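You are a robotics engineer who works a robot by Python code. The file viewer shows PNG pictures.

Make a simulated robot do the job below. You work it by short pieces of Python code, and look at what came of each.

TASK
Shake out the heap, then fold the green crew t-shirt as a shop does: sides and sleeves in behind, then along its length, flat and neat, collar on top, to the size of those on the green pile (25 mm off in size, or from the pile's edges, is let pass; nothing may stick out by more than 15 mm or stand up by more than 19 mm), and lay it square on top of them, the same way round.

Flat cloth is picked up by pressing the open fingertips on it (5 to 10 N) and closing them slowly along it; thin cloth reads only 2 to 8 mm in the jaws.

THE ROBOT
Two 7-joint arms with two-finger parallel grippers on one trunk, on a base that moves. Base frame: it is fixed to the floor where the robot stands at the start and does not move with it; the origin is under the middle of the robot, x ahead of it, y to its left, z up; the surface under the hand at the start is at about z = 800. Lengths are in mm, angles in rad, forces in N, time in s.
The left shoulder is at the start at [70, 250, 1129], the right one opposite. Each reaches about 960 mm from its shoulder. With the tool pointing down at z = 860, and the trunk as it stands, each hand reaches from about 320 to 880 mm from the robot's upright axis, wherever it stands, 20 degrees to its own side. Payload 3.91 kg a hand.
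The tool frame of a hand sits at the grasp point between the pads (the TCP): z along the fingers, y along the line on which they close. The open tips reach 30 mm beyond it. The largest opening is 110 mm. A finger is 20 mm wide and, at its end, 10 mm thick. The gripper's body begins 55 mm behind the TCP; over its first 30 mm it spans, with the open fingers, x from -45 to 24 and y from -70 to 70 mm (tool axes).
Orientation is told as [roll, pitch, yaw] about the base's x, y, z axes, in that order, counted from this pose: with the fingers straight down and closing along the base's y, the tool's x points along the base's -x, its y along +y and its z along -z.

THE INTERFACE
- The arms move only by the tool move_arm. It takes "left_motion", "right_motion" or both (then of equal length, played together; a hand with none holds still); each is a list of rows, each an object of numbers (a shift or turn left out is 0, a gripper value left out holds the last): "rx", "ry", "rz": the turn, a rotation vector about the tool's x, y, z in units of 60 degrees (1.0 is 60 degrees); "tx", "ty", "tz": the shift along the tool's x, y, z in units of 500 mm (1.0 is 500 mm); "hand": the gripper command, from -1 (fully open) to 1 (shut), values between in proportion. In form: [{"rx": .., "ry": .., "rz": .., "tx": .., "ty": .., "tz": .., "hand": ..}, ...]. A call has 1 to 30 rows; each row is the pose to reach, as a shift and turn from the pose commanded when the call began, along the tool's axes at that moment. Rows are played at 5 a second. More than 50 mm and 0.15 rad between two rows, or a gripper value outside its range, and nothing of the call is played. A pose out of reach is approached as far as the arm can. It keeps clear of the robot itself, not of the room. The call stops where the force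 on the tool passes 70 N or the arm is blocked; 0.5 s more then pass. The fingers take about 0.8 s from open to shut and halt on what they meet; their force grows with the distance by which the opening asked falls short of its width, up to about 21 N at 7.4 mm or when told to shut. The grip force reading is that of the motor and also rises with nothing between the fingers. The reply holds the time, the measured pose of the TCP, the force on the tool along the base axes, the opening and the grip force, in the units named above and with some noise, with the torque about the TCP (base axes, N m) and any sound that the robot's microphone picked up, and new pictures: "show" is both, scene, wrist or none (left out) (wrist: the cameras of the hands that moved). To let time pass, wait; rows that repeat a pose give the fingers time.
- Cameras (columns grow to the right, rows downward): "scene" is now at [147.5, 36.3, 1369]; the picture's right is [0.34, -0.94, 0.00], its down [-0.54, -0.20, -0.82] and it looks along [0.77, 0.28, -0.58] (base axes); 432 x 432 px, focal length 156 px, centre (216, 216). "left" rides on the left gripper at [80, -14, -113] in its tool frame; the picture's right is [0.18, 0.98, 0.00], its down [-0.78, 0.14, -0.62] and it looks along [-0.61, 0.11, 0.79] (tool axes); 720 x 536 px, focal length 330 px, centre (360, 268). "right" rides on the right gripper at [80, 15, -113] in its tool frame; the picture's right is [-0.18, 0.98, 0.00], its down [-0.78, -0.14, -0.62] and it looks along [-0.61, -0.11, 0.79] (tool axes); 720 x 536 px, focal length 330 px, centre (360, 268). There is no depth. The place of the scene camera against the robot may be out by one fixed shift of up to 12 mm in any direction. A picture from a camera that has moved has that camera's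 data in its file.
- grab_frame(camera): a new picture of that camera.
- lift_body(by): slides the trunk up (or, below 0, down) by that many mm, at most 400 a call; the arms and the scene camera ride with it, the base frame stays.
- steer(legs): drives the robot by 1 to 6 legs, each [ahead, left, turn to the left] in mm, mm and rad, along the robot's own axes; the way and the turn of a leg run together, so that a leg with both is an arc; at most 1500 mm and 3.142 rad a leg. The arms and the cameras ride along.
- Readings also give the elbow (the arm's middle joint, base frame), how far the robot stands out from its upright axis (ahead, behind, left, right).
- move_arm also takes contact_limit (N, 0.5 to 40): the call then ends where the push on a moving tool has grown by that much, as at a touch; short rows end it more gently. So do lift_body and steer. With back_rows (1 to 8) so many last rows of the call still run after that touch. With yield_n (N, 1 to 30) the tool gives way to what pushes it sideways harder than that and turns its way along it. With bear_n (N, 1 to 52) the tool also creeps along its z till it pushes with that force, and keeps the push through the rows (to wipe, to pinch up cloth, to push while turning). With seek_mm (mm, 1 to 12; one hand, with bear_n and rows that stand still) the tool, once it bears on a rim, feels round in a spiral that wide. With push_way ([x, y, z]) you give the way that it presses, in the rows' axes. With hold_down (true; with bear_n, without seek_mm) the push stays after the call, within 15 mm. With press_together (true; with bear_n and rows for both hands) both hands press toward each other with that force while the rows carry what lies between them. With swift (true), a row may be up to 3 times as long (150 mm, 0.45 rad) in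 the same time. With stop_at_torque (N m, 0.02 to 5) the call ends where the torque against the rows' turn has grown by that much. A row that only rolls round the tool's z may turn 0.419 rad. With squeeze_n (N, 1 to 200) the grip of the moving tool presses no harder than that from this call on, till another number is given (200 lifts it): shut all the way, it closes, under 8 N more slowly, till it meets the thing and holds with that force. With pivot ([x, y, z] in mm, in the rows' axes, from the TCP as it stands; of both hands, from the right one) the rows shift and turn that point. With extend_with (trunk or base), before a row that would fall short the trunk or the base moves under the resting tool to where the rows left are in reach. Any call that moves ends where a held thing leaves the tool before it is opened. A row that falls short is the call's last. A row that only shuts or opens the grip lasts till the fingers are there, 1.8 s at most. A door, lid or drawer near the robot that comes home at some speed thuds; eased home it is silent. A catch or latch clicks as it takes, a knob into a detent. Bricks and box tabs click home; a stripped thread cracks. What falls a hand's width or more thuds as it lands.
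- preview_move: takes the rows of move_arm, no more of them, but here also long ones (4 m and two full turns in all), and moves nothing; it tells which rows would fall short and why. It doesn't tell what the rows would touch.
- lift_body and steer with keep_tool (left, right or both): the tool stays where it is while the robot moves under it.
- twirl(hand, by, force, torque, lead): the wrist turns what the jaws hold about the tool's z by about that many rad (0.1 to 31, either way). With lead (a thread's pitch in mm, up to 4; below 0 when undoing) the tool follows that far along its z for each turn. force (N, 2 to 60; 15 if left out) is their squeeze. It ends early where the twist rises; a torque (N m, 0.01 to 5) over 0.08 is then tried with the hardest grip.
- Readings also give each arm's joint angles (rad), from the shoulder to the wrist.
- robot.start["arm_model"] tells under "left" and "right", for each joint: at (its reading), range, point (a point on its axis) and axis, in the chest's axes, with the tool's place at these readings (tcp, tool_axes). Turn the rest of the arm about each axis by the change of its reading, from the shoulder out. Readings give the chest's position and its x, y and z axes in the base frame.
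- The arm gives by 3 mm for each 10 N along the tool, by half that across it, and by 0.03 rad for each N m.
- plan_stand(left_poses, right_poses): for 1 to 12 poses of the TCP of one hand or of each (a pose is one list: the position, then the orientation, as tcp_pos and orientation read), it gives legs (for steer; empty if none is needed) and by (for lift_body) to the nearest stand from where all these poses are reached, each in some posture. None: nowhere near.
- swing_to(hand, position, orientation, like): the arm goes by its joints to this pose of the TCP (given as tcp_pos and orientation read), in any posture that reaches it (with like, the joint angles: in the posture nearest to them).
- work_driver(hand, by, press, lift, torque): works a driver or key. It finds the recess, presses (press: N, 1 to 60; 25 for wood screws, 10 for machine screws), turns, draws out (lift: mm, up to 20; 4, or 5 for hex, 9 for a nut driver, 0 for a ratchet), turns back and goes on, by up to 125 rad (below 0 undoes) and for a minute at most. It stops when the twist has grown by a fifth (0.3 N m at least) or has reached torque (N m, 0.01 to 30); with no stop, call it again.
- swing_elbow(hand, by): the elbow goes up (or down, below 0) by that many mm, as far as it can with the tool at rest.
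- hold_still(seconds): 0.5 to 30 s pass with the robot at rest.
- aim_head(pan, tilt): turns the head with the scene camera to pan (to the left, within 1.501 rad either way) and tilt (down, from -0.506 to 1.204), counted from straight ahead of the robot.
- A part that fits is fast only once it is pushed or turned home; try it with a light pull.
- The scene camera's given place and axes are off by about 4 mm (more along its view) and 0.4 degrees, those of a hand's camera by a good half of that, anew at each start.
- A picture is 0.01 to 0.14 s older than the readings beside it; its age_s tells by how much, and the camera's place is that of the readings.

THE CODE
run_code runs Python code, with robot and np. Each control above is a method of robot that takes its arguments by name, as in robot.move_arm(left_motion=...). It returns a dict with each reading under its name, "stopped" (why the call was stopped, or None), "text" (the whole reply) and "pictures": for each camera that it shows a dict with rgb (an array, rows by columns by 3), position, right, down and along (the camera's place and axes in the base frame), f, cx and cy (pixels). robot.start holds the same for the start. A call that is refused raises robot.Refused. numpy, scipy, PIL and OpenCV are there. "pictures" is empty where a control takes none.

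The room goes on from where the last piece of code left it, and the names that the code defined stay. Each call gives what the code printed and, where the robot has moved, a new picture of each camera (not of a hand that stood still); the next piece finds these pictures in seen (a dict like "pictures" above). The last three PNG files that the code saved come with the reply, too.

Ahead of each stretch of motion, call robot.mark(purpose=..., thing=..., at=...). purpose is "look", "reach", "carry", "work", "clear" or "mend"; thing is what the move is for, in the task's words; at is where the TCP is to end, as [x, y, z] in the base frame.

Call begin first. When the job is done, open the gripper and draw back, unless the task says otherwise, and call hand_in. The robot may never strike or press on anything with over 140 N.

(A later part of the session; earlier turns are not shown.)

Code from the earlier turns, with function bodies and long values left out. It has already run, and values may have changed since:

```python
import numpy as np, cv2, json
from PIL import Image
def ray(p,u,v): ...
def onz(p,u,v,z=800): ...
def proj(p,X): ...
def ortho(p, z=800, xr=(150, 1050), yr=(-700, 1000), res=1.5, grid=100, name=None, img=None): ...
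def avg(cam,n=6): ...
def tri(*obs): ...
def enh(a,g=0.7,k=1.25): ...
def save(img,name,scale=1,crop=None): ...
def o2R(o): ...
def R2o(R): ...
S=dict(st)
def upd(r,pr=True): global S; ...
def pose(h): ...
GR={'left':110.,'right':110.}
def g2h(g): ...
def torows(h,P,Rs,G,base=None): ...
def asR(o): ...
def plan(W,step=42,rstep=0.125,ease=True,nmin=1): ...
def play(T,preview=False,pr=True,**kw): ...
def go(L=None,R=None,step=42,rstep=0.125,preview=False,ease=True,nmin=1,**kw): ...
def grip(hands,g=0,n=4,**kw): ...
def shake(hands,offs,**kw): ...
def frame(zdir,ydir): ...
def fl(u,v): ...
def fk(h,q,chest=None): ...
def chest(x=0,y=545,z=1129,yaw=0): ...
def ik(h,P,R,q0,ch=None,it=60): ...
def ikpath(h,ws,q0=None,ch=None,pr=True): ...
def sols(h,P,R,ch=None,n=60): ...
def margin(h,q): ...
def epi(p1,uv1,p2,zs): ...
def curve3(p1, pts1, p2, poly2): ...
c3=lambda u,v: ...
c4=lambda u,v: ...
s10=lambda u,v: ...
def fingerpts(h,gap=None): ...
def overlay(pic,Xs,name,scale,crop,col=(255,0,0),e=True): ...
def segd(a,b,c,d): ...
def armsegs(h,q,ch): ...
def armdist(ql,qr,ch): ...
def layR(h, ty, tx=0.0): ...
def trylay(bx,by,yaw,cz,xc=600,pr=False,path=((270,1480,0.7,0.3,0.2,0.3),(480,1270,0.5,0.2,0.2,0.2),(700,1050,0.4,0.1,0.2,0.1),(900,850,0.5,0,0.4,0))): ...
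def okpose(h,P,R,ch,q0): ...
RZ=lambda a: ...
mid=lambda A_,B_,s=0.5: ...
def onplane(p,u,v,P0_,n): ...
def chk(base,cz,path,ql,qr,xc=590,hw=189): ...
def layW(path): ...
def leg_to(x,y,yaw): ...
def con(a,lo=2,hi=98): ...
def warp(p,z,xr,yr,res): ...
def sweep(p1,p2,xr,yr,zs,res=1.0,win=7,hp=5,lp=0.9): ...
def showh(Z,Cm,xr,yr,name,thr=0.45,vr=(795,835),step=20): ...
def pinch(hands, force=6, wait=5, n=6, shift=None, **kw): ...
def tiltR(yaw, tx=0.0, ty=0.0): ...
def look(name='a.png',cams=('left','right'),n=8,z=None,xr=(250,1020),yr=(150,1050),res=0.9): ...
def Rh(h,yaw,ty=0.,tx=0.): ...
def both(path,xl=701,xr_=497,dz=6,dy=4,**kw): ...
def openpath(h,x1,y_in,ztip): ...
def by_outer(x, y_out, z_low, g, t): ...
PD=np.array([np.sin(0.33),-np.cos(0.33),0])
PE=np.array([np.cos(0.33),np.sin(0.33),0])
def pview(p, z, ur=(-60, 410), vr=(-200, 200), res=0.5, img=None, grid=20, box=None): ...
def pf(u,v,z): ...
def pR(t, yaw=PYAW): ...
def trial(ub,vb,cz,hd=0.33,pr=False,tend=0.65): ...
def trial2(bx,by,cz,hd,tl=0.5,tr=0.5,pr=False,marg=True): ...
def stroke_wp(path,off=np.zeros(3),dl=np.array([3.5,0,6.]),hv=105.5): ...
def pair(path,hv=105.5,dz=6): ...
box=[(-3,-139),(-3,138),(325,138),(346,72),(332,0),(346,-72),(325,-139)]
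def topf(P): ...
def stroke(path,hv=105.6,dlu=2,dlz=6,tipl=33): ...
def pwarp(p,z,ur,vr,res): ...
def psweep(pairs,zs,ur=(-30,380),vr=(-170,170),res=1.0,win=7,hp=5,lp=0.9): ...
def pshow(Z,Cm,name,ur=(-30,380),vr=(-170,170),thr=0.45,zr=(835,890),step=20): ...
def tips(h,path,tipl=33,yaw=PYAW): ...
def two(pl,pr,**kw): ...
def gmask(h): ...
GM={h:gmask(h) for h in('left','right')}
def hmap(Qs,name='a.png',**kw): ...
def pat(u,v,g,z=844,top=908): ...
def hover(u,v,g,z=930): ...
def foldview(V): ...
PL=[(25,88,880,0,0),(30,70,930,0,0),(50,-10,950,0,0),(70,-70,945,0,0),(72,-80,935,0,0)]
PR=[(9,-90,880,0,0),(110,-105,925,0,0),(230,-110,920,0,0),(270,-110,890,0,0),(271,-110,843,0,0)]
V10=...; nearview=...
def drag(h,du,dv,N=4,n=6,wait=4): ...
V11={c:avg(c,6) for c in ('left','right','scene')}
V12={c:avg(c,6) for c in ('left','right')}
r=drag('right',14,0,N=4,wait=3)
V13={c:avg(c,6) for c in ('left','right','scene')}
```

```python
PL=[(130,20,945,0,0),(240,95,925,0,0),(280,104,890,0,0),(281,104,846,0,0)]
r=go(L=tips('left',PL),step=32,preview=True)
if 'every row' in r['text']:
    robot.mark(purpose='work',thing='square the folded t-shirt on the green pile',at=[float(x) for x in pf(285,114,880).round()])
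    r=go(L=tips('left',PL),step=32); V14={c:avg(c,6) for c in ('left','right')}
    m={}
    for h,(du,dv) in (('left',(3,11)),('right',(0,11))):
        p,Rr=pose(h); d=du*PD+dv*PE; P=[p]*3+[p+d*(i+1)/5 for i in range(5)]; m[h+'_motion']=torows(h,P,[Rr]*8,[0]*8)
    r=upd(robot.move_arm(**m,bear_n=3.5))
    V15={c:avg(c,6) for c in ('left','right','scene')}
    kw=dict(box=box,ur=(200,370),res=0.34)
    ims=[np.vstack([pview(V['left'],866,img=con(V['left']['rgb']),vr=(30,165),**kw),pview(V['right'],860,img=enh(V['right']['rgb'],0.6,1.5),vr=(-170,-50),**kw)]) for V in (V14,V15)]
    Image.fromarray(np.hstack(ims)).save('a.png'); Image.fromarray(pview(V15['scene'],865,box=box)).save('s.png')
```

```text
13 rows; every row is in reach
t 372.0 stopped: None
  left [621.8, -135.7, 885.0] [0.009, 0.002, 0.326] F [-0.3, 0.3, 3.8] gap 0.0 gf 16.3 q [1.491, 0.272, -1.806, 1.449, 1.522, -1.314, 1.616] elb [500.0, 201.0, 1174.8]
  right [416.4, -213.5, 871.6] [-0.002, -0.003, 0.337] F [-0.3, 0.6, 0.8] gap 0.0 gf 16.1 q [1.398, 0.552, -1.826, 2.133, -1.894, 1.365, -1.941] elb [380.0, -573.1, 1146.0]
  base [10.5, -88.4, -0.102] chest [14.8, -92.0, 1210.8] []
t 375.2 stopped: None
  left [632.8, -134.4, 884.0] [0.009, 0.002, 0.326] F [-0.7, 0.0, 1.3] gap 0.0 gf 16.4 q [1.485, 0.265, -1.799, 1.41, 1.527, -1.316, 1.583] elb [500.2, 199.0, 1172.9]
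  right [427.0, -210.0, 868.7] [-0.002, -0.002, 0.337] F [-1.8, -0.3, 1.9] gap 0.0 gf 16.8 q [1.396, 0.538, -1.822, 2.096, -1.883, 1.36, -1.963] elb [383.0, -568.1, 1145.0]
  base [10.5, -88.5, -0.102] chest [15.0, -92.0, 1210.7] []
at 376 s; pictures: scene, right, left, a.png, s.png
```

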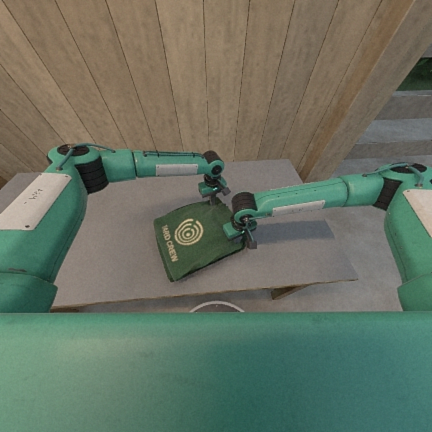

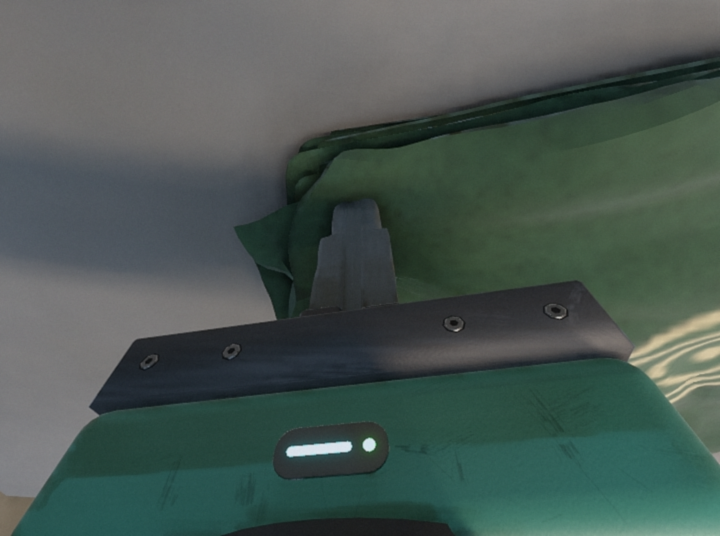

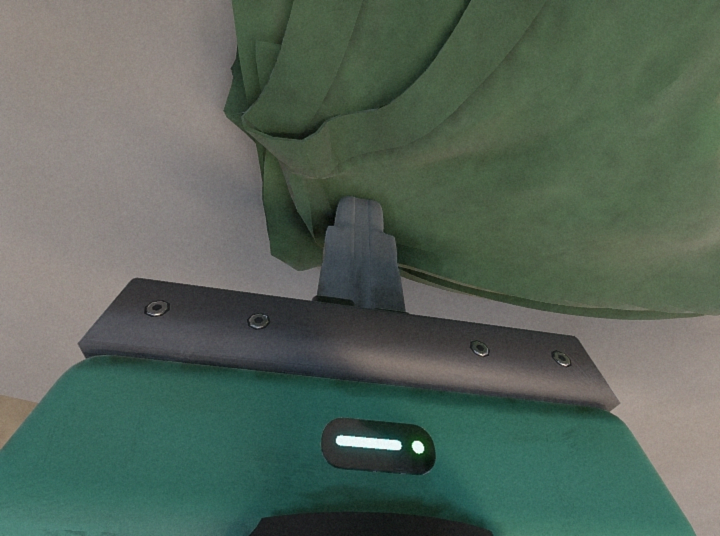

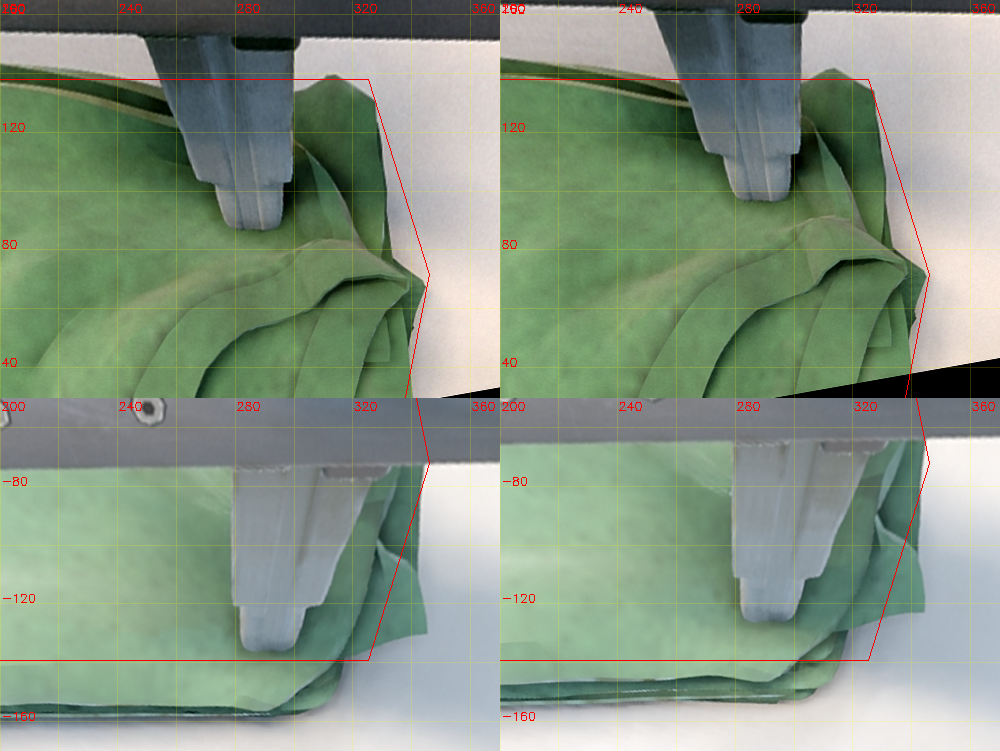

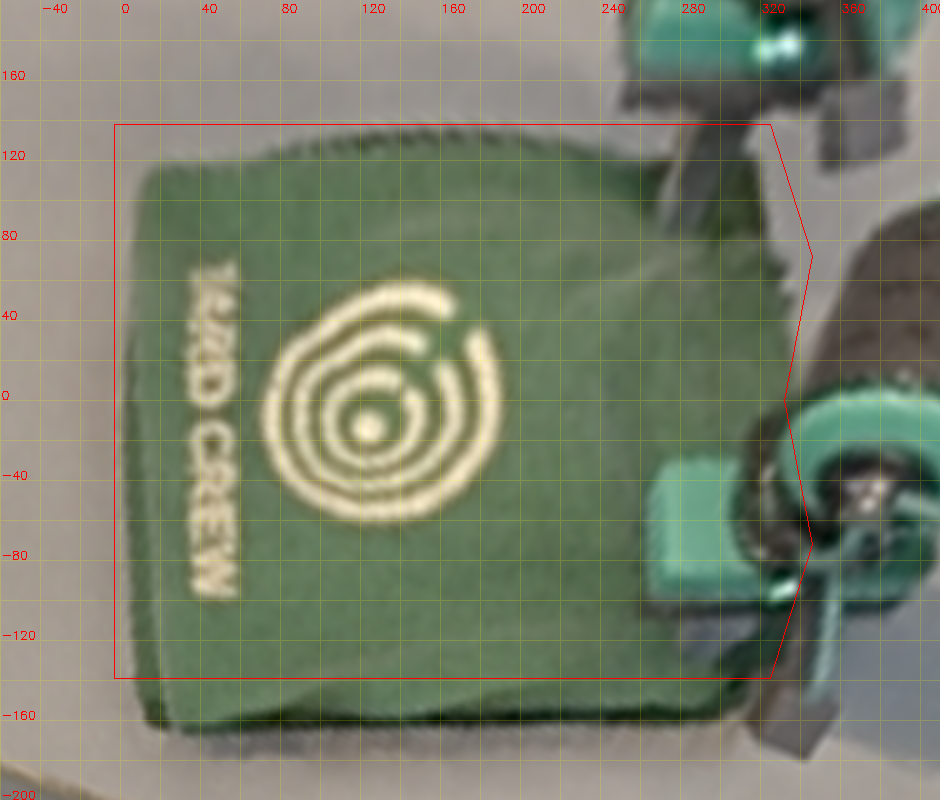

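```python
robot.mark(purpose='work',thing='smooth the shoulders of the folded t-shirt',at=[float(x) for x in pf(300,118,883).round()])
m={}
for h,(du,dv) in (('left',(15,3)),('right',(5,1))):
    p,Rr=pose(h); d=du*PD+dv*PE; P=[p]*1+[p+d*(i+1)/6 for i in range(6)]; m[h+'_motion']=torows(h,P,[Rr]*7,[0]*7)
r=upd(robot.move_arm(**m,bear_n=3.5))
robot.mark(purpose='reach',thing='fold of the t-shirt',at=[float(x) for x in pf(110,-90,1018).round()])
r=two([(299,118,885,0,0),(285,112,950,0,0),(260,110,985,0,0)],[(296,-104,885,0,0),(285,-95,950,0,0),(260,-90,985,0,0)],step=32); W1={c:avg(c,10) for c in ('left','right')}
r=two([(185,110,985,0,0)],[(185,-90,985,0,0)],step=32); W2={c:avg(c,10) for c in ('left','right')}
r=two([(110,110,985,0,0)],[(110,-90,985,0,0)],step=32); W3={c:avg(c,10) for c in ('left','right')}
for Q in (W1,W2,W3):
    for h in GM: Q[h]['mask']=GM[h]
Z,C=hmap([W1,W2,W3])
def mosaic(Wa,Wb,z=860):
    o=[]
    for Wx in (Wa,Wb):
        a=pview(Wx['right'],z,box=box,img=enh(Wx['right']['rgb'],0.7,1.5),ur=(-30,380),vr=(-170,170),res=0.42); b=pview(Wx['left'],z+6,box=box,img=enh(Wx['left']['rgb'],0.7,1.4),ur=(-30,380),vr=(-170,170),res=0.42)
        o.append(np.vstack([b[:310],a[310:]]))
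    return np.hstack([o[0][:,:500],o[1][:,500:]])
Image.fromarray(mosaic(W3,W1)).save('b.png')
```

```text
t 377.6 stopped: None
  left [640.8, -147.3, 880.3] [0.011, 0.002, 0.326] F [-0.7, 1.1, 1.8] gap 0.0 gf 16.4 q [1.473, 0.225, -1.792, 1.349, 1.529, -1.319, 1.562] elb [501.0, 183.0, 1168.0]
  right [429.4, -214.2, 866.9] [-0.002, -0.002, 0.337] F [-1.9, 0.4, 3.0] gap 0.0 gf 16.2 q [1.395, 0.548, -1.824, 2.093, -1.885, 1.354, -1.976] elb [381.1, -571.1, 1144.0]
  base [10.5, -88.4, -0.102] chest [15.0, -92.0, 1210.7] []
t 380.1 stopped: None
  left [621.0, -111.0, 1023.4] [-0.007, 0.0, 0.331] F [-0.1, -0.1, 0.0] gap 0.0 gf 16.3 q [1.67, 0.37, -1.691, 1.571, 1.66, -1.478, 1.62] elb [492.8, 238.9, 1245.9]
  right [431.7, -173.9, 1017.5] [-0.002, 0.0, 0.326] F [-0.3, -0.3, 0.0] gap 0.0 gf 16.7 q [1.618, 0.463, -1.621, 2.129, -1.555, 1.525, -1.902] elb [404.9, -542.0, 1227.0]
  base [10.5, -88.5, -0.102] chest [15.7, -91.9, 1210.2] []
t 381.4 stopped: None
  left [595.6, -40.8, 1023.3] [0.0, -0.005, 0.332] F [0.0, 0.1, 0.1] gap 0.0 gf 16.6 q [1.688, 0.552, -1.709, 1.761, 1.646, -1.477, 1.628] elb [471.0, 307.9, 1249.1]
  right [406.8, -104.1, 1017.8] [-0.002, 0.0, 0.326] F [-0.3, -0.1, 0.0] gap 0.0 gf 16.6 q [1.611, 0.271, -1.609, 2.087, -1.555, 1.531, -1.751] elb [436.1, -471.8, 1225.0]
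  base [10.5, -88.5, -0.102] chest [15.6, -91.4, 1210.1] []
t 383.2 stopped: None
  left [572.4, 30.2, 1024.6] [0.0, 0.004, 0.332] F [-0.1, 0.1, 0.1] gap 0.0 gf 16.8 q [1.689, 0.738, -1.702, 1.906, 1.635, -1.494, 1.588] elb [435.0, 374.0, 1244.2]
  right [382.2, -33.3, 1018.0] [0.004, 0.0, 0.335] F [-0.5, 0.2, -0.2] gap 0.0 gf 16.6 q [1.606, 0.079, -1.599, 2.007, -1.555, 1.529, -1.648] elb [453.0, -397.1, 1224.2]
  base [10.5, -88.5, -0.102] chest [15.4, -90.4, 1210.1] []
at 383 s; pictures: scene, right, left, a.png, b.png
```

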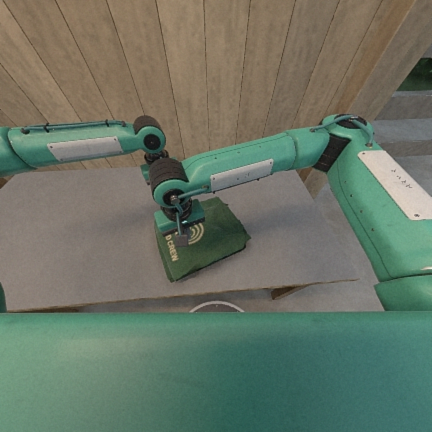

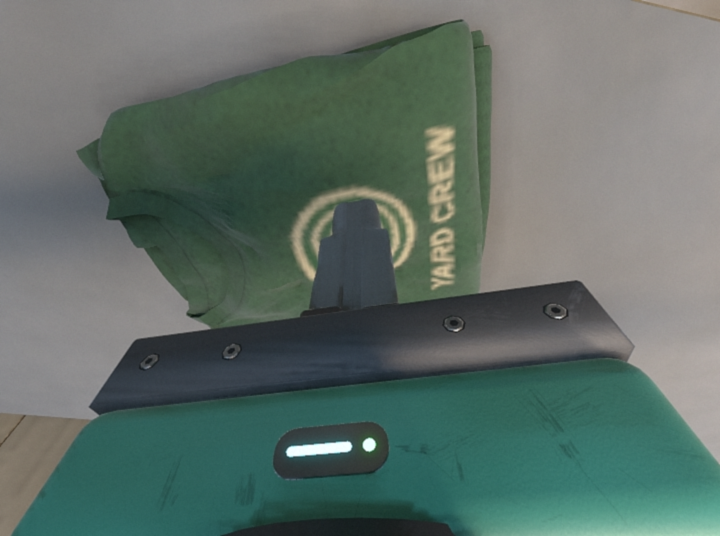

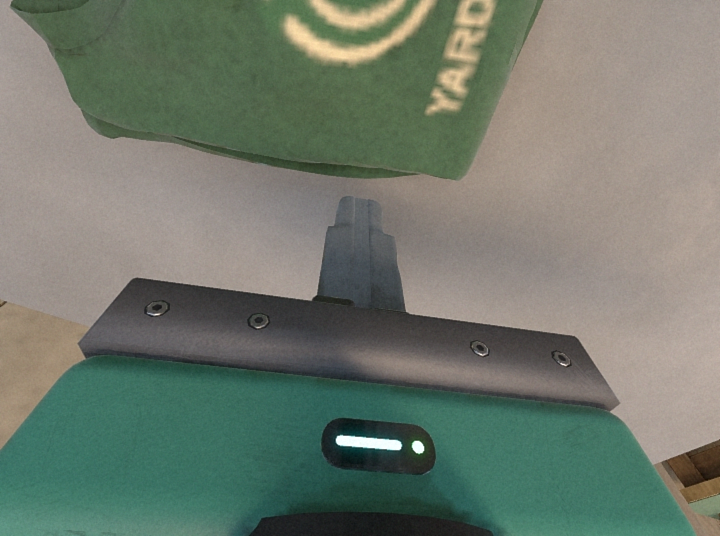

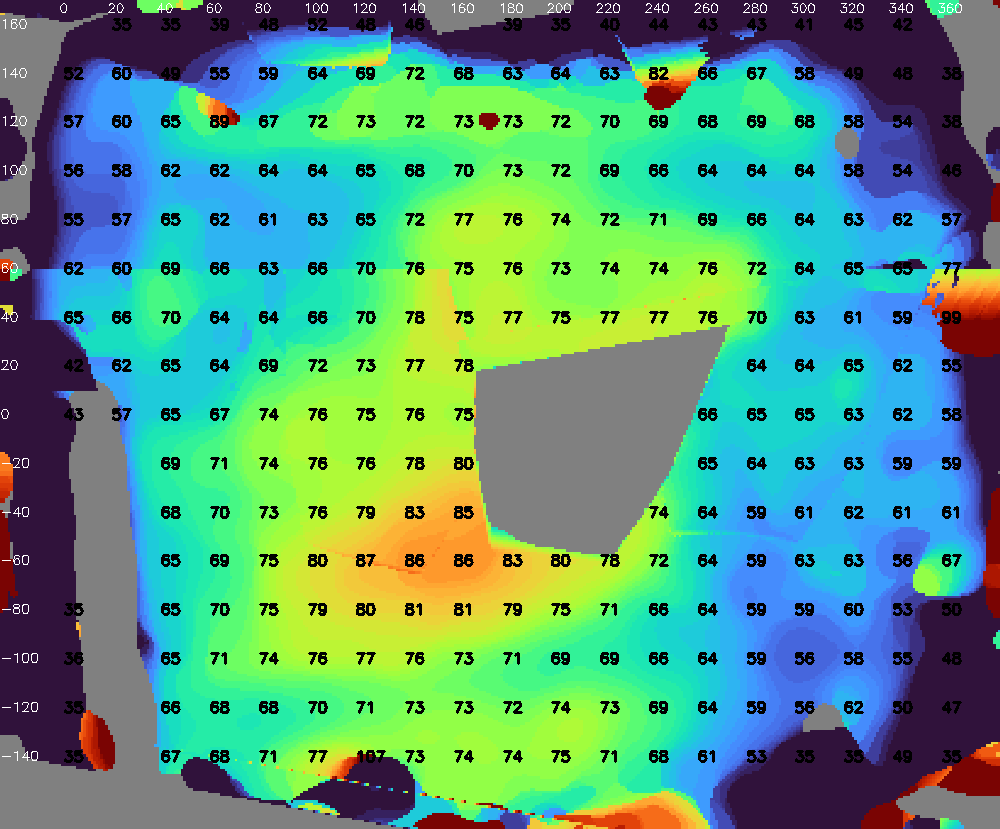

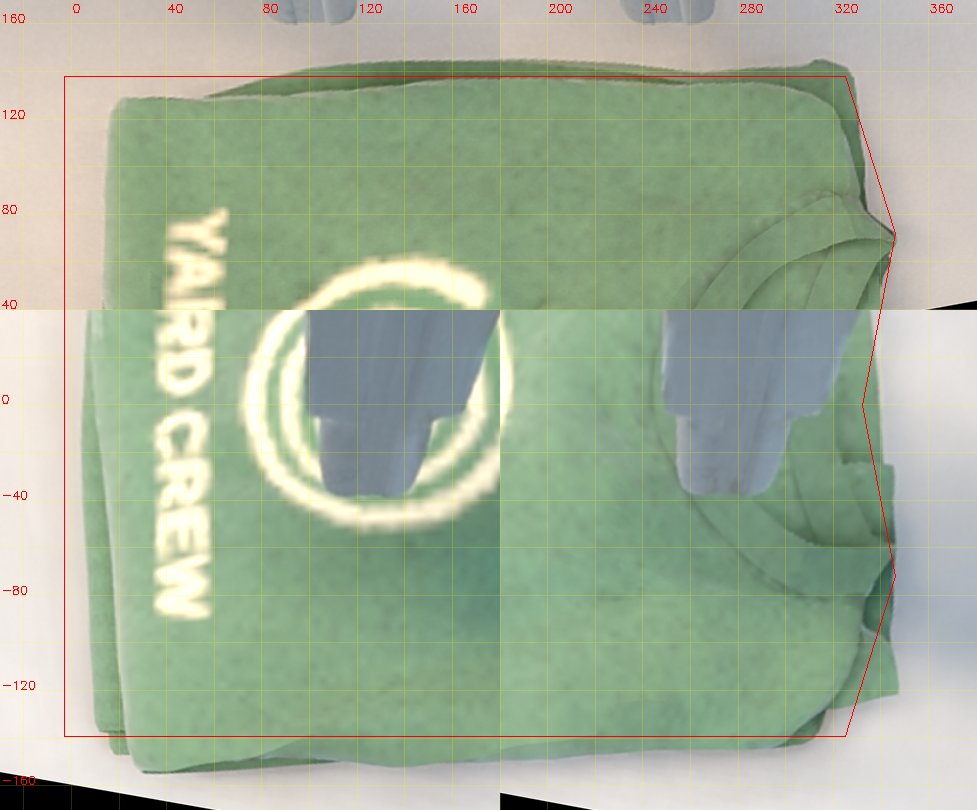

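```python
robot.mark(purpose='work',thing='square the folded t-shirt on the green pile',at=[float(x) for x in pf(17,-84,869).round()])
r=two([(45,88,925,0,0),(26,80,880,0,0),(25,80,838,0,0)],[(50,-98,925,0,0),(33,-100,880,0,0),(32,-100,838,0,0)],step=28)
X0={c:avg(c,6) for c in ('left','right')}
def drag2(dl,dr,N=3.5,wait=2,n=7):
    m={}
    for h,(du,dv) in (('left',dl),('right',dr)):
        p,Rr=pose(h); d=du*PD+dv*PE; P=[p]*wait+[p+d*(i+1)/n for i in range(n)]; m[h+'_motion']=torows(h,P,[Rr]*len(P),[GR[h]]*len(P))
    r=upd(robot.move_arm(**m,bear_n=N)); print(topf(S['left_tcp_pos']),topf(S['right_tcp_pos'])); return r
r=drag2((-2,14),(-13,14),N=4)
X1={c:avg(c,6) for c in ('left','right','scene')}
Image.fromarray(np.hstack([foldview(X0),foldview(X1)])).save('a.png'); Image.fromarray(pview(X1['scene'],860,box=box)).save('s.png')
```

```text
t 385.4 stopped: None
  left [516.8, 100.5, 877.6] [0.002, 0.002, 0.332] F [-0.1, 0.5, 1.5] gap 0.0 gf 16.3 q [1.482, 0.916, -1.862, 2.047, 1.347, -1.278, 1.6] elb [390.1, 430.1, 1182.0]
  right [347.8, 36.6, 872.1] [0.002, 0.0, 0.329] F [0.0, -0.5, 2.4] gap 0.0 gf 16.6 q [1.403, -0.134, -1.843, 1.834, -1.803, 1.375, -1.552] elb [448.9, -311.9, 1139.9]
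  base [10.5, -88.4, -0.102] chest [14.9, -89.8, 1210.2] []
t 387.7 stopped: None
  left [529.1, 106.9, 874.6] [0.0, 0.004, 0.332] F [-1.6, -0.3, 2.5] gap 0.0 gf 16.3 q [1.477, 0.918, -1.857, 2.009, 1.36, -1.271, 1.559] elb [389.0, 431.1, 1180.0]
  right [356.2, 53.3, 869.9] [0.002, 0.002, 0.329] F [-0.9, -2.0, 2.7] gap 0.0 gf 16.9 q [1.398, -0.169, -1.838, 1.77, -1.791, 1.374, -1.583] elb [446.9, -298.0, 1137.9]
  base [10.5, -88.5, -0.102] chest [14.7, -89.8, 1210.2] []
[ 24.9  94.1 874.6] [ 19.6 -86.8 869.9]
at 388 s; pictures: scene, right, left, a.png, s.png
```

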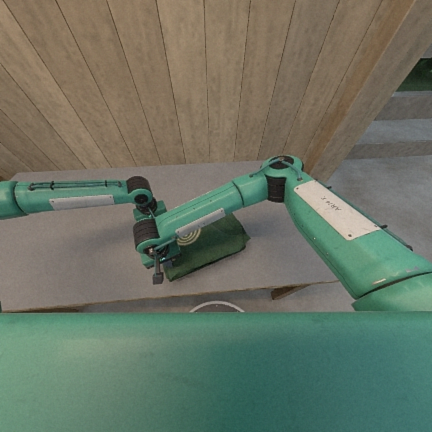

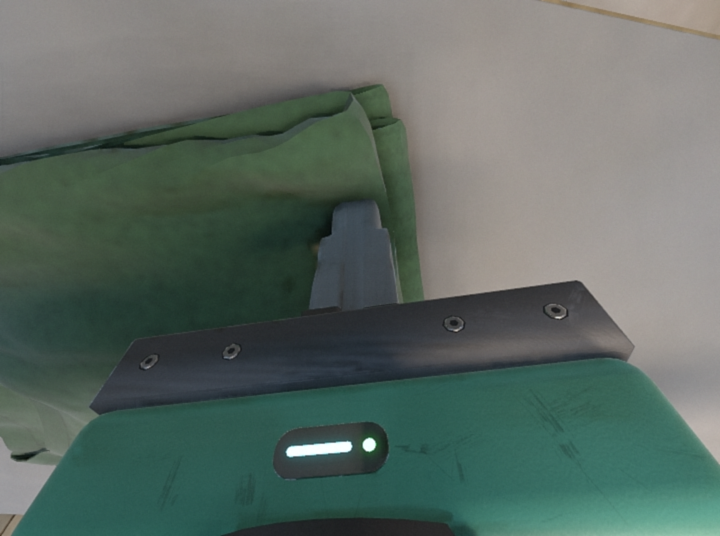

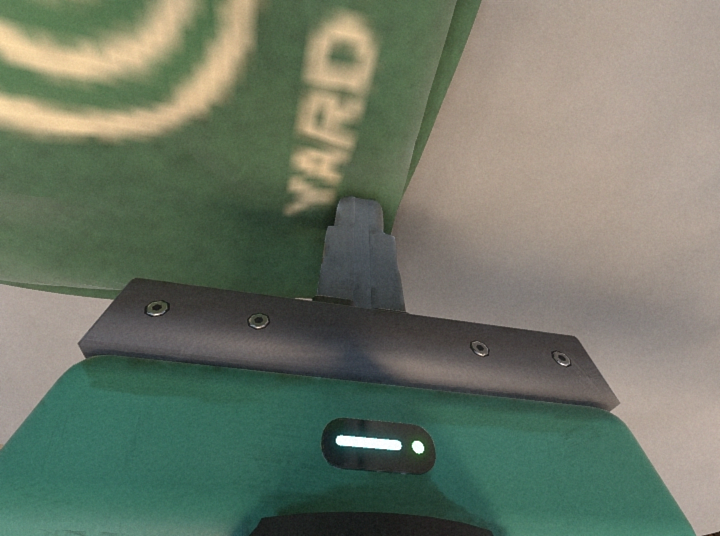

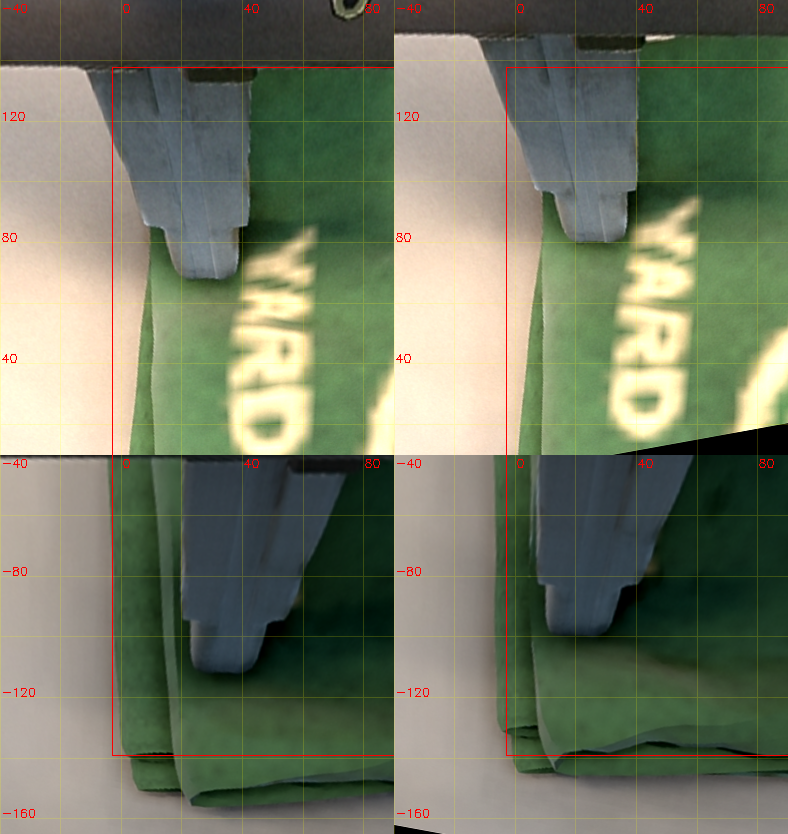

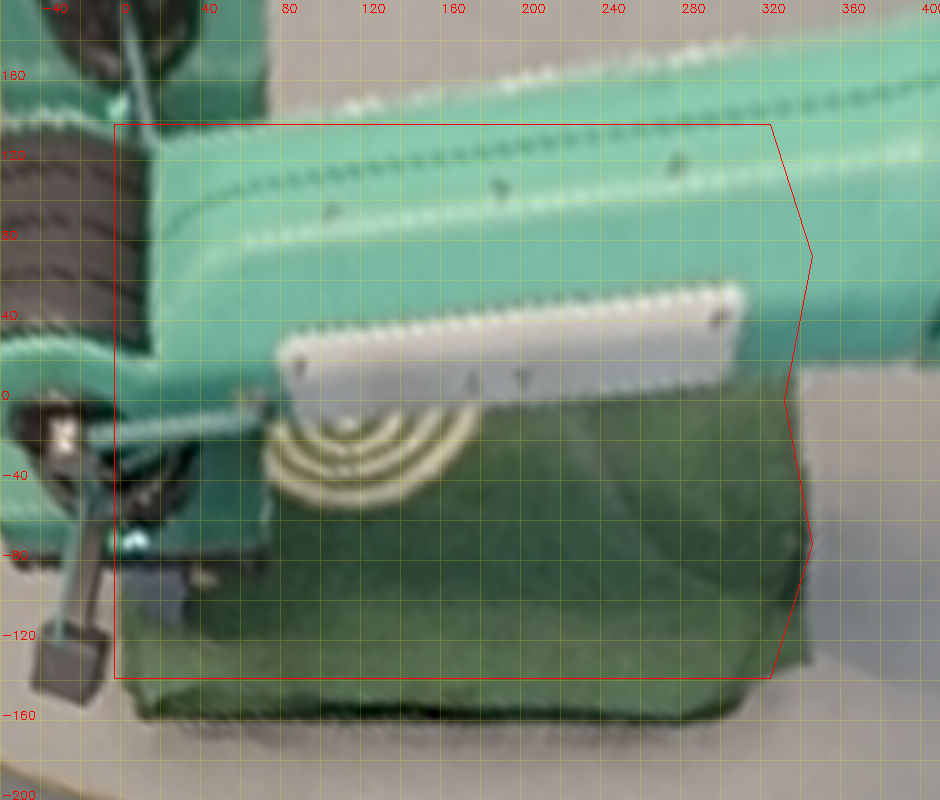

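```python
robot.mark(purpose='work',thing='pat the folded t-shirt flat',at=[float(x) for x in pf(152,-54,874).round()])
PL=[(23,94,880,0,0),(60,130,930,0,10),(130,135,935,0,40),(165,130,925,0,50)]
PR=[(20,-87,880,0,0),(70,-70,925,0,14),(148,-55,905,0,26),(152,-54,860,0,26)]
r=two(PL,PR,step=28,preview=True)
if 'every row' in r['text']:
    r=two(PL,PR,step=28)
    r=go(R=tips('right',[(152,-54,841,0,26)]),step=4,ease=False,contact_limit=5)
    Y0={c:avg(c,6) for c in ('left','right','scene')}
```

```text
11 rows; every row is in reach
t 390.4 stopped: None
  left [609.2, -16.4, 962.7] [0.003, -0.004, 0.323] F [0.0, 0.4, 0.2] gap 51.2 gf 0.1 q [1.585, 0.588, -1.738, 1.731, 1.548, -1.414, 1.567] elb [466.9, 321.9, 1215.0]
  right [430.5, -61.0, 893.3] [-0.004, -0.005, 0.327] F [-0.2, -0.1, 0.8] gap 23.9 gf 0.4 q [1.452, 0.143, -1.805, 1.89, -1.773, 1.375, -1.784] elb [446.0, -423.1, 1162.0]
  base [10.5, -88.4, -0.102] chest [15.8, -90.7, 1213.3] []
t 392.0 stopped: None
  left [609.0, -16.6, 962.7] [0.001, -0.003, 0.325] F [-0.2, 0.3, 0.2] gap 51.2 gf 0.1 q [1.583, 0.586, -1.738, 1.731, 1.548, -1.414, 1.567] elb [466.9, 321.9, 1215.0]
  right [430.1, -61.1, 874.3] [0.0, 0.006, 0.337] F [-0.3, 0.1, 3.0] gap 26.5 gf 0.1 q [1.426, 0.14, -1.827, 1.868, -1.792, 1.354, -1.805] elb [443.9, -422.0, 1151.1]
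  base [10.5, -88.4, -0.102] chest [15.7, -90.8, 1213.3] []
at 392 s; pictures: scene, right, left
```

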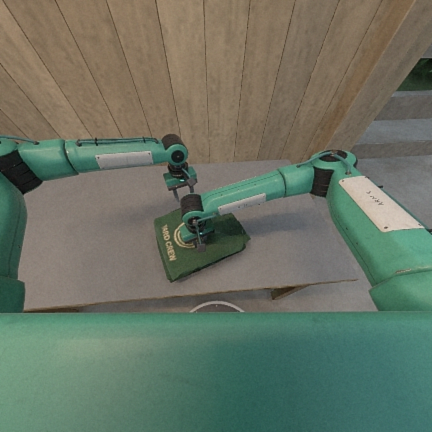

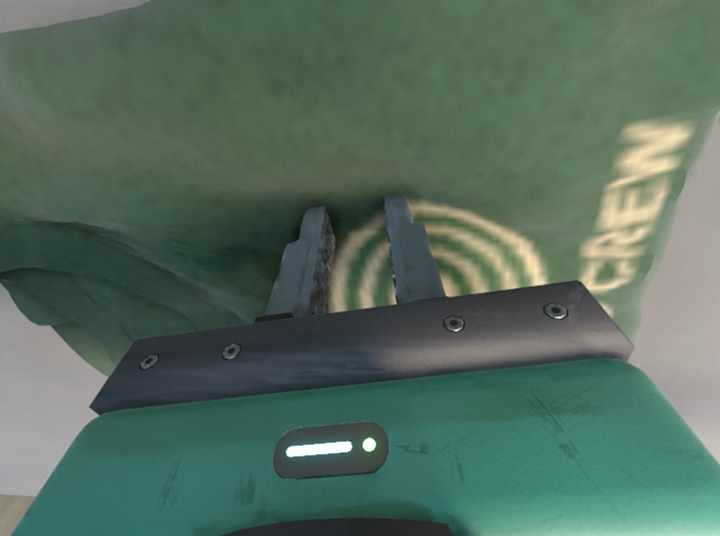

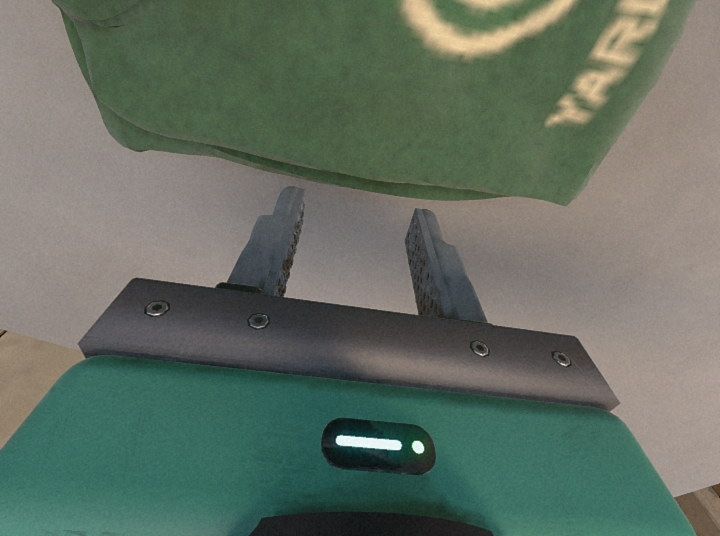

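```python
robot.mark(purpose='work',thing='pat the folded t-shirt flat',at=[float(x) for x in pf(190,55,881).round()])
PL=[(168,128,925,0,50),(180,90,920,0,50),(188,58,900,0,50),(188,55,860,0,50)]
PR=[(152,-54,895,0,26),(240,-100,925,0,45),(320,-116,915,0,64),(334,-116,900,0,64)]
r=two(PL,PR,step=28,preview=True)
if 'every row' in r['text']:
    r=two(PL,PR,step=28)
    r=go(L=tips('left',[(188,55,843,0,50)]),step=4,ease=False,contact_limit=5)
    Y1={c:avg(c,10) for c in ('left','right','scene')}
    Image.fromarray(pview(Y1['right'],850,box=box,img=enh(Y1['right']['rgb'],0.6,1.5),ur=(240,390),vr=(-170,-40),res=0.17,grid=10)).save('a.png'); print(topf(Y1['right']['position']))
```

```text
12 rows; every row is in reach
t 396.0 stopped: None
  left [545.2, -62.8, 899.4] [-0.002, 0.003, 0.333] F [0.2, 0.0, 0.8] gap 48.4 gf 0.3 q [1.494, 0.508, -1.792, 1.834, 1.435, -1.335, 1.78] elb [478.1, 293.1, 1180.0]
  right [429.6, -254.2, 931.7] [0.005, -0.005, 0.327] F [-0.3, -0.8, 0.4] gap 64.5 gf 0.0 q [1.536, 0.674, -1.798, 2.187, -1.745, 1.379, -2.032] elb [356.1, -612.0, 1196.1]
  base [10.5, -88.5, -0.102] chest [15.0, -92.2, 1211.2] []
t 397.8 stopped: stopped in row 5 (left hand): the force on the tool changed by as much as was asked; the commanded pose now lies on the row's line, as far along as the tool got
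  left [545.3, -62.5, 887.7] [0.003, -0.007, 0.333] F [0.1, -0.4, 3.8] gap 48.4 gf 0.3 q [1.477, 0.503, -1.803, 1.827, 1.407, -1.328, 1.787] elb [478.1, 291.0, 1173.1]
  right [429.5, -254.2, 931.6] [0.005, -0.005, 0.327] F [-0.3, -0.8, 0.4] gap 64.5 gf 0.0 q [1.536, 0.674, -1.798, 2.187, -1.745, 1.379, -2.033] elb [356.1, -612.0, 1196.1]
  base [10.5, -88.5, -0.102] chest [14.8, -92.2, 1211.2] []
clock: 397.8
left_tcp_pos: [545.3, -62.5, 887.7]
left_orientation: [0.003, -0.007, 0.333]
left_ft_force: [0.1, -0.4, 3.8]
left_torque: [0.01, 0.02, 0.02]
left_finger_gap: 48.4
left_grasp_force: 0.3
left_joint angles: [1.477, 0.503, -1.803, 1.827, 1.407, -1.328, 1.787]
left_elbow: [478.1, 291.0, 1173.1]
right_tcp_pos: [429.5, -254.2, 931.6]
right_orientation: [0.005, -0.005, 0.327]
right_ft_force: [-0.3, -0.8, 0.4]
right_torque: [0.11, -0.06, 0.01]
right_finger_gap: 64.5
right_grasp_force: 0.0
right_joint angles: [1.536, 0.674, -1.798, 2.187, -1.745, 1.379, -2.033]
right_elbow: [356.1, -612.0, 
[ 320.3 -198.3 1045.3]
at 401 s; pictures: scene, right, left, a.png
```

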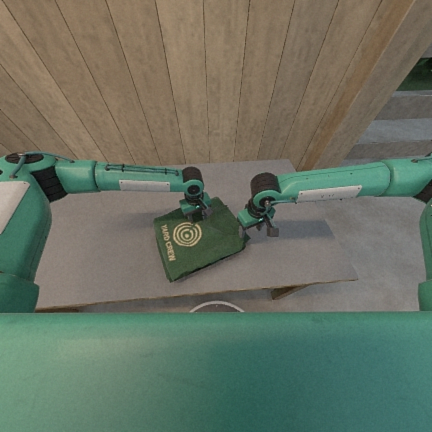

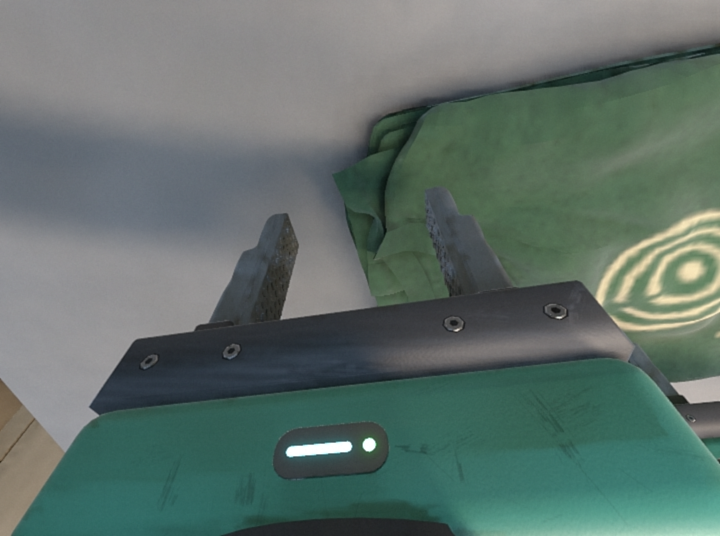

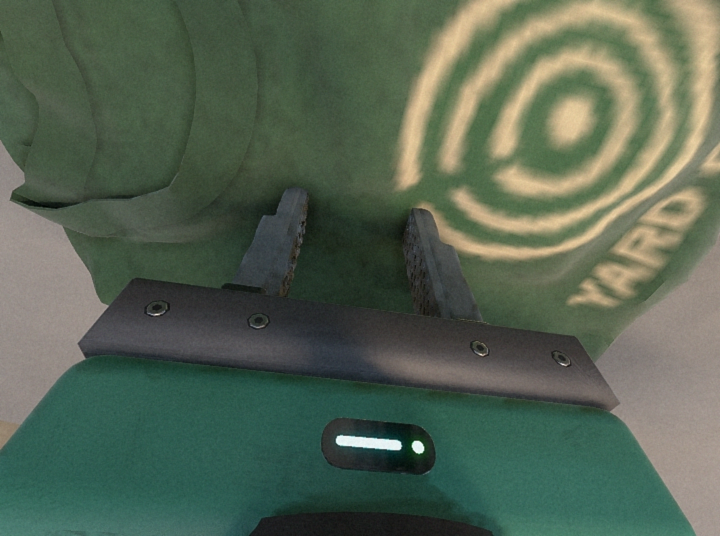

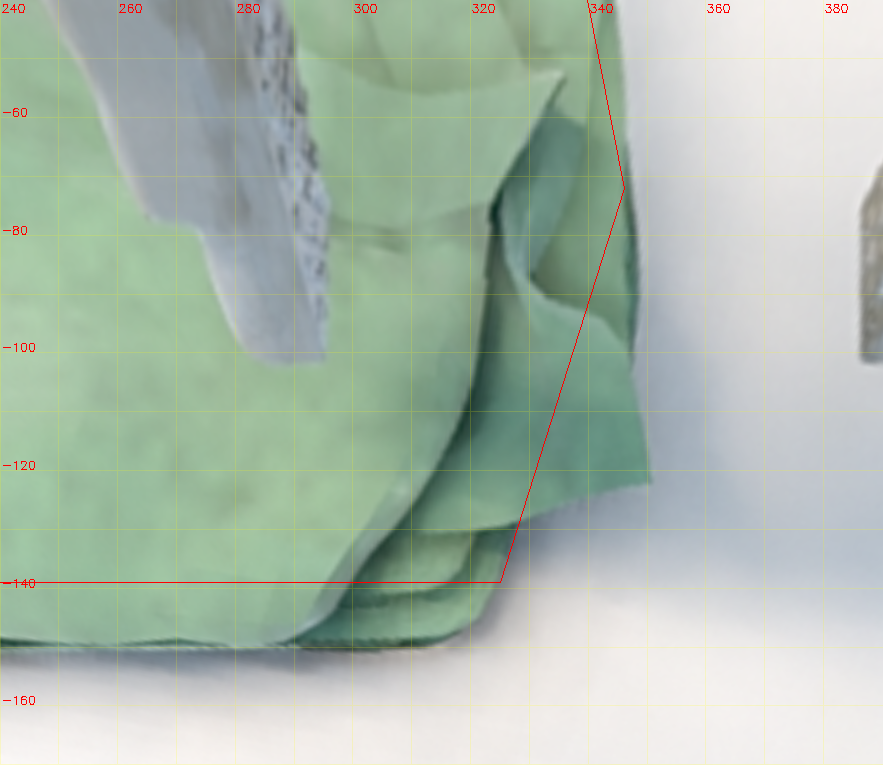

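```python
ql0=S['left_joint angles']; qr0=S['right_joint angles']
def chk(by,poses,cz=1211,bx=10.5,hd=-0.102):
    ch=chest(bx,by,cz,hd); ql=np.array(ql0); qr=np.array(qr0); o=[]
    for u,z,t,hv in poses:
        (pl,Rl,_),=tips('left',[(u,hv,z,t,0)]); (pr,Rr,_),=tips('right',[(u,-hv,z,t,0)])
        ql,e1,_,_=ik('left',pl,Rl,ql,ch,80); qr,e2,_,_=ik('right',pr,Rr,qr,ch,80)
        o.append('u%d t%.1f: L q2 %.2f e%d R q2 %.2f e%d d%d'%(u,t,ql[1],e1,qr[1],e2,armdist(ql,qr,ch)))
    print(by); print('\n'.join(o))
poses=[(20,840,-0.5,92),(-5,855,-0.3,92),(0,842,0.45,92),(50,842,0.45,92),(300,850,0,105)]
for by in (-88,-30,20): chk(by,poses)
```

```text
-88
u20 t-0.5: L q2 1.20 e0 R q2 -0.38 e10 d175
u-5 t-0.3: L q2 1.18 e0 R q2 -0.35 e0 d179
u0 t0.5: L q2 0.71 e0 R q2 0.01 e0 d184
u50 t0.5: L q2 0.59 e0 R q2 0.12 e0 d184
u300 t0.0: L q2 0.24 e0 R q2 0.51 e0 d210
-30
u20 t-0.5: L q2 1.07 e0 R q2 -0.32 e0 d183
u-5 t-0.3: L q2 1.04 e0 R q2 -0.26 e0 d184
u0 t0.5: L q2 0.57 e0 R q2 0.21 e0 d184
u50 t0.5: L q2 0.45 e0 R q2 0.34 e0 d184
u300 t0.0: L q2 0.10 e0 R q2 0.72 e0 d210
20
u20 t-0.5: L q2 0.95 e0 R q2 -0.21 e0 d184
u-5 t-0.3: L q2 0.92 e0 R q2 -0.14 e0 d184
u0 t0.5: L q2 0.44 e0 R q2 0.35 e0 d184
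u50 t0.5: L q2 0.32 e0 R q2 0.48 e0 d184
u300 t0.0: L q2 -0.03 e0 R q2 0.85 e0 d210
at 401 s; pictures: none, as the robot has not moved
```

```python
PL=[(188,55,895,0,50),(120,90,930,-0.08,50),(40,95,915,-0.2,50),(20,95,888,-0.25,50)]
PR=[(320,-112,920,0,60),(180,-100,935,-0.08,55),(45,-90,915,-0.2,50),(20,-88,888,-0.25,50)]
r=two(PL,PR,step=34,preview=True)
if 'every row' in r['text']:
    robot.mark(purpose='mend',thing='cross fold of the green crew t-shirt',at=[float(x) for x in pf(12,-88,920).round()])
    r=two(PL,PR,step=34)
    F0={c:avg(c,10) for c in ('left','right','scene')}
    def foldview2(V,zl=852,zr=846,ur=(-60,90)):
        kw=dict(box=box,ur=ur,res=0.33,grid=10)
        return np.vstack([pview(V['left'],zl,img=enh(V['left']['rgb'],0.7,1.4),vr=(10,160),**kw),pview(V['right'],zr,img=enh(V['right']['rgb'],0.7,1.5),vr=(-165,-20),**kw)])
    Image.fromarray(foldview2(F0)).save('a.png'); print([topf(F0[c]['position']) for c in F0])
```

```text
13 rows; every row is in reach
t 407.9 stopped: None
  left [527.7, 119.7, 924.3] [-0.25, 0.005, 0.321] F [0.2, -0.2, 0.3] gap 48.4 gf 0.1 q [1.47, 1.107, -1.737, 2.105, 1.435, -1.127, 1.426] elb [333.0, 479.0, 1187.1]
  right [352.5, 60.8, 919.5] [-0.251, 0.004, 0.326] F [-0.4, -0.4, 0.2] gap 48.9 gf 0.0 q [1.524, -0.316, -1.813, 1.696, -1.639, 1.6, -1.539] elb [441.9, -241.1, 1188.0]
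  base [10.5, -88.4, -0.102] chest [15.0, -88.9, 1209.7] []
[array([  -2.6,   17.4, 1038.4]), array([ -30.7, -168.1, 1026.3]), array([  97.5, -336.1, 1420.2])]
at 408 s; pictures: scene, right, left, a.png
```

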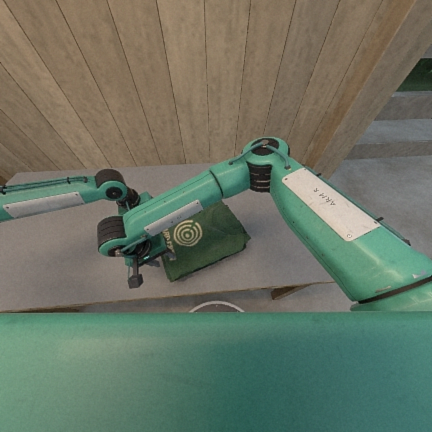

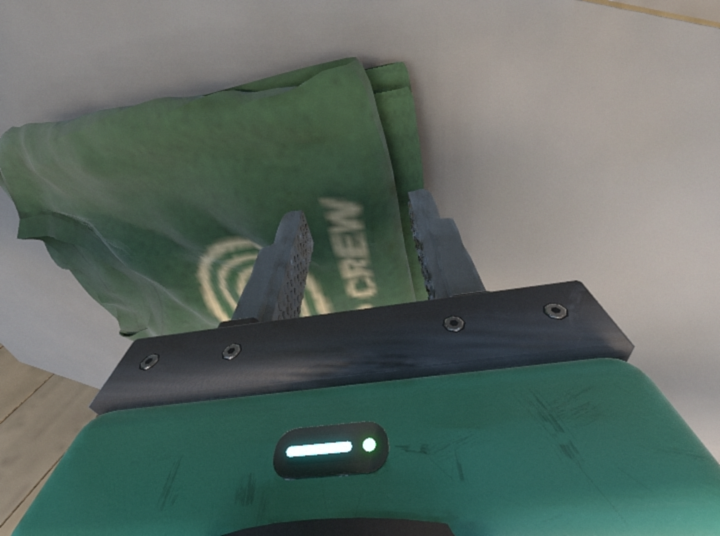

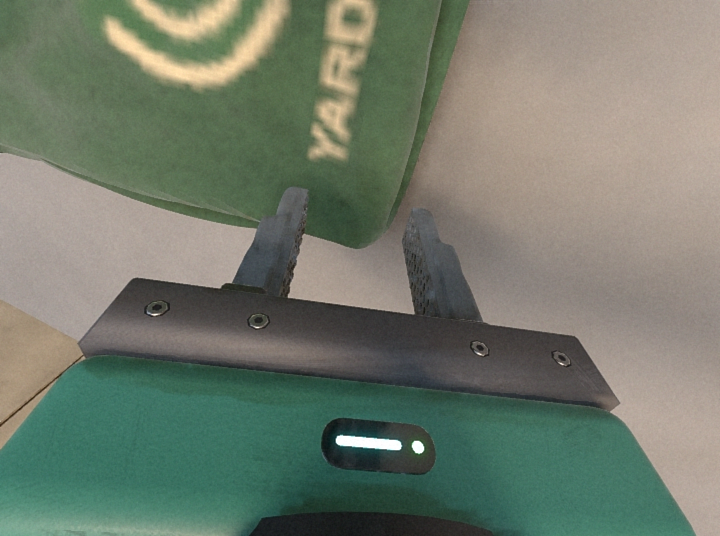

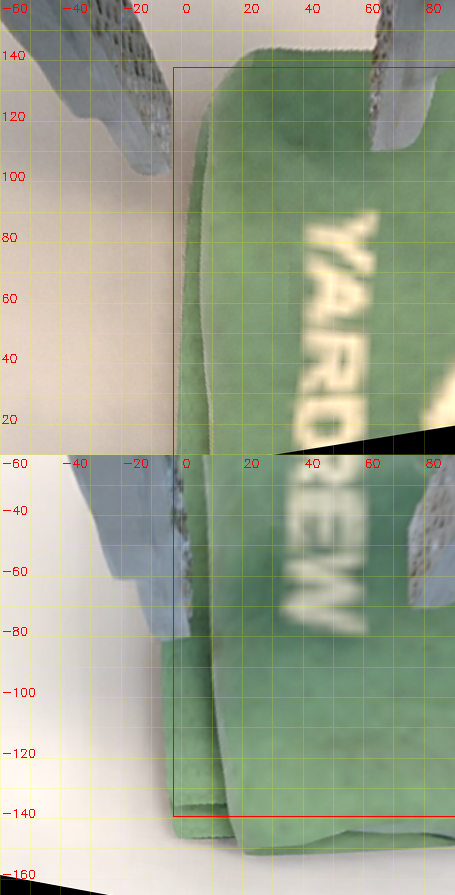

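```python
def by_inner(h,ui,v,zi,g,t):
    # pose from the lower edge of the inner (+u) finger's face; zi in right-hand heights
    c=np.array([np.cos(t),-np.sin(t)]); d=np.array([-np.sin(t),-np.cos(t)]); T_=np.array([ui,zi])-g/2*c-30*d
    return (pf(T_[0],v,T_[1]+(6 if h=='left' else 0)),pR(t),g)
UI={'left':39,'right':42}; VV={'left':95,'right':-88}
def bi(path,du={'left':0,'right':0},dv=0): return {k:[by_inner(h,UI[h]+du[h]+a,VV[h]+dv,z,g,t) for a,z,g,t in path] for k,h in (('L','left'),('R','right'))}
r=go(**bi([(0,866,40,-0.2),(0,850,40,-0.17)]),step=14)
r=go(**bi([(0,843,40,-0.16)]),step=3,ease=False,contact_limit=5)
F1={c:avg(c,6) for c in ('left','right')}
m={}
for h in ('left','right'):
    p,Rr=pose(h); gs=[40,36,32,28,24,20,20]; P=[p+PD*(40-g)/2 for g in gs]; m[h+'_motion']=torows(h,P,[Rr]*len(P),gs); GR[h]=20
r=upd(robot.move_arm(**m,bear_n=4))
F2={c:avg(c,6) for c in ('left','right')}
Image.fromarray(np.vstack([np.hstack([np.clip(enh(F[h]['rgb'],0.7,1.4),0,255).astype(np.uint8)[60:330,230:480] for h in ('left','right')]) for F in (F1,F2)])).resize((1000,1080),Image.BICUBIC).save('a.png')
```

```text
t 409.7 stopped: None
  left [526.2, 117.0, 882.6] [-0.174, -0.002, 0.335] F [-0.2, 0.3, 0.5] gap 40.3 gf 0.0 q [1.424, 1.044, -1.794, 2.065, 1.34, -1.126, 1.491] elb [351.0, 464.1, 1175.8]
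  right [354.2, 55.4, 876.9] [-0.171, -0.003, 0.335] F [-0.6, -0.6, 1.1] gap 40.0 gf 0.2 q [1.456, -0.272, -1.876, 1.71, -1.728, 1.487, -1.553] elb [442.9, -258.1, 1161.9]
  base [10.5, -88.5, -0.102] chest [15.2, -89.3, 1211.7] []
t 410.7 stopped: None
  left [527.7, 116.4, 876.2] [-0.159, 0.003, 0.326] F [-0.1, 0.4, 1.0] gap 40.3 gf 0.1 q [1.415, 1.028, -1.799, 2.047, 1.34, -1.133, 1.482] elb [355.1, 460.9, 1172.8]
  right [354.7, 54.7, 869.5] [-0.162, 0.002, 0.335] F [-0.5, -0.4, 2.0] gap 40.0 gf 0.2 q [1.443, -0.267, -1.887, 1.705, -1.737, 1.471, -1.56] elb [443.3, -260.1, 1157.1]
  base [10.5, -88.5, -0.102] chest [15.3, -89.4, 1211.7] []
t 412.5 stopped: None
  left [529.9, 106.9, 873.7] [-0.157, 0.005, 0.326] F [-0.3, 0.9, 1.8] gap 19.5 gf 1.3 q [1.41, 1.0, -1.796, 2.035, 1.337, -1.134, 1.497] elb [364.2, 453.0, 1170.1]
  right [357.9, 45.1, 868.7] [-0.163, 0.003, 0.33] F [-0.9, 0.5, 2.3] gap 20.3 gf 2.0 q [1.447, -0.243, -1.89, 1.724, -1.738, 1.468, -1.56] elb [445.0, -270.0, 1158.2]
  base [10.5, -88.4, -0.102] chest [15.0, -89.3, 1211.7] []
at 412 s; pictures: scene, right, left, a.png
```

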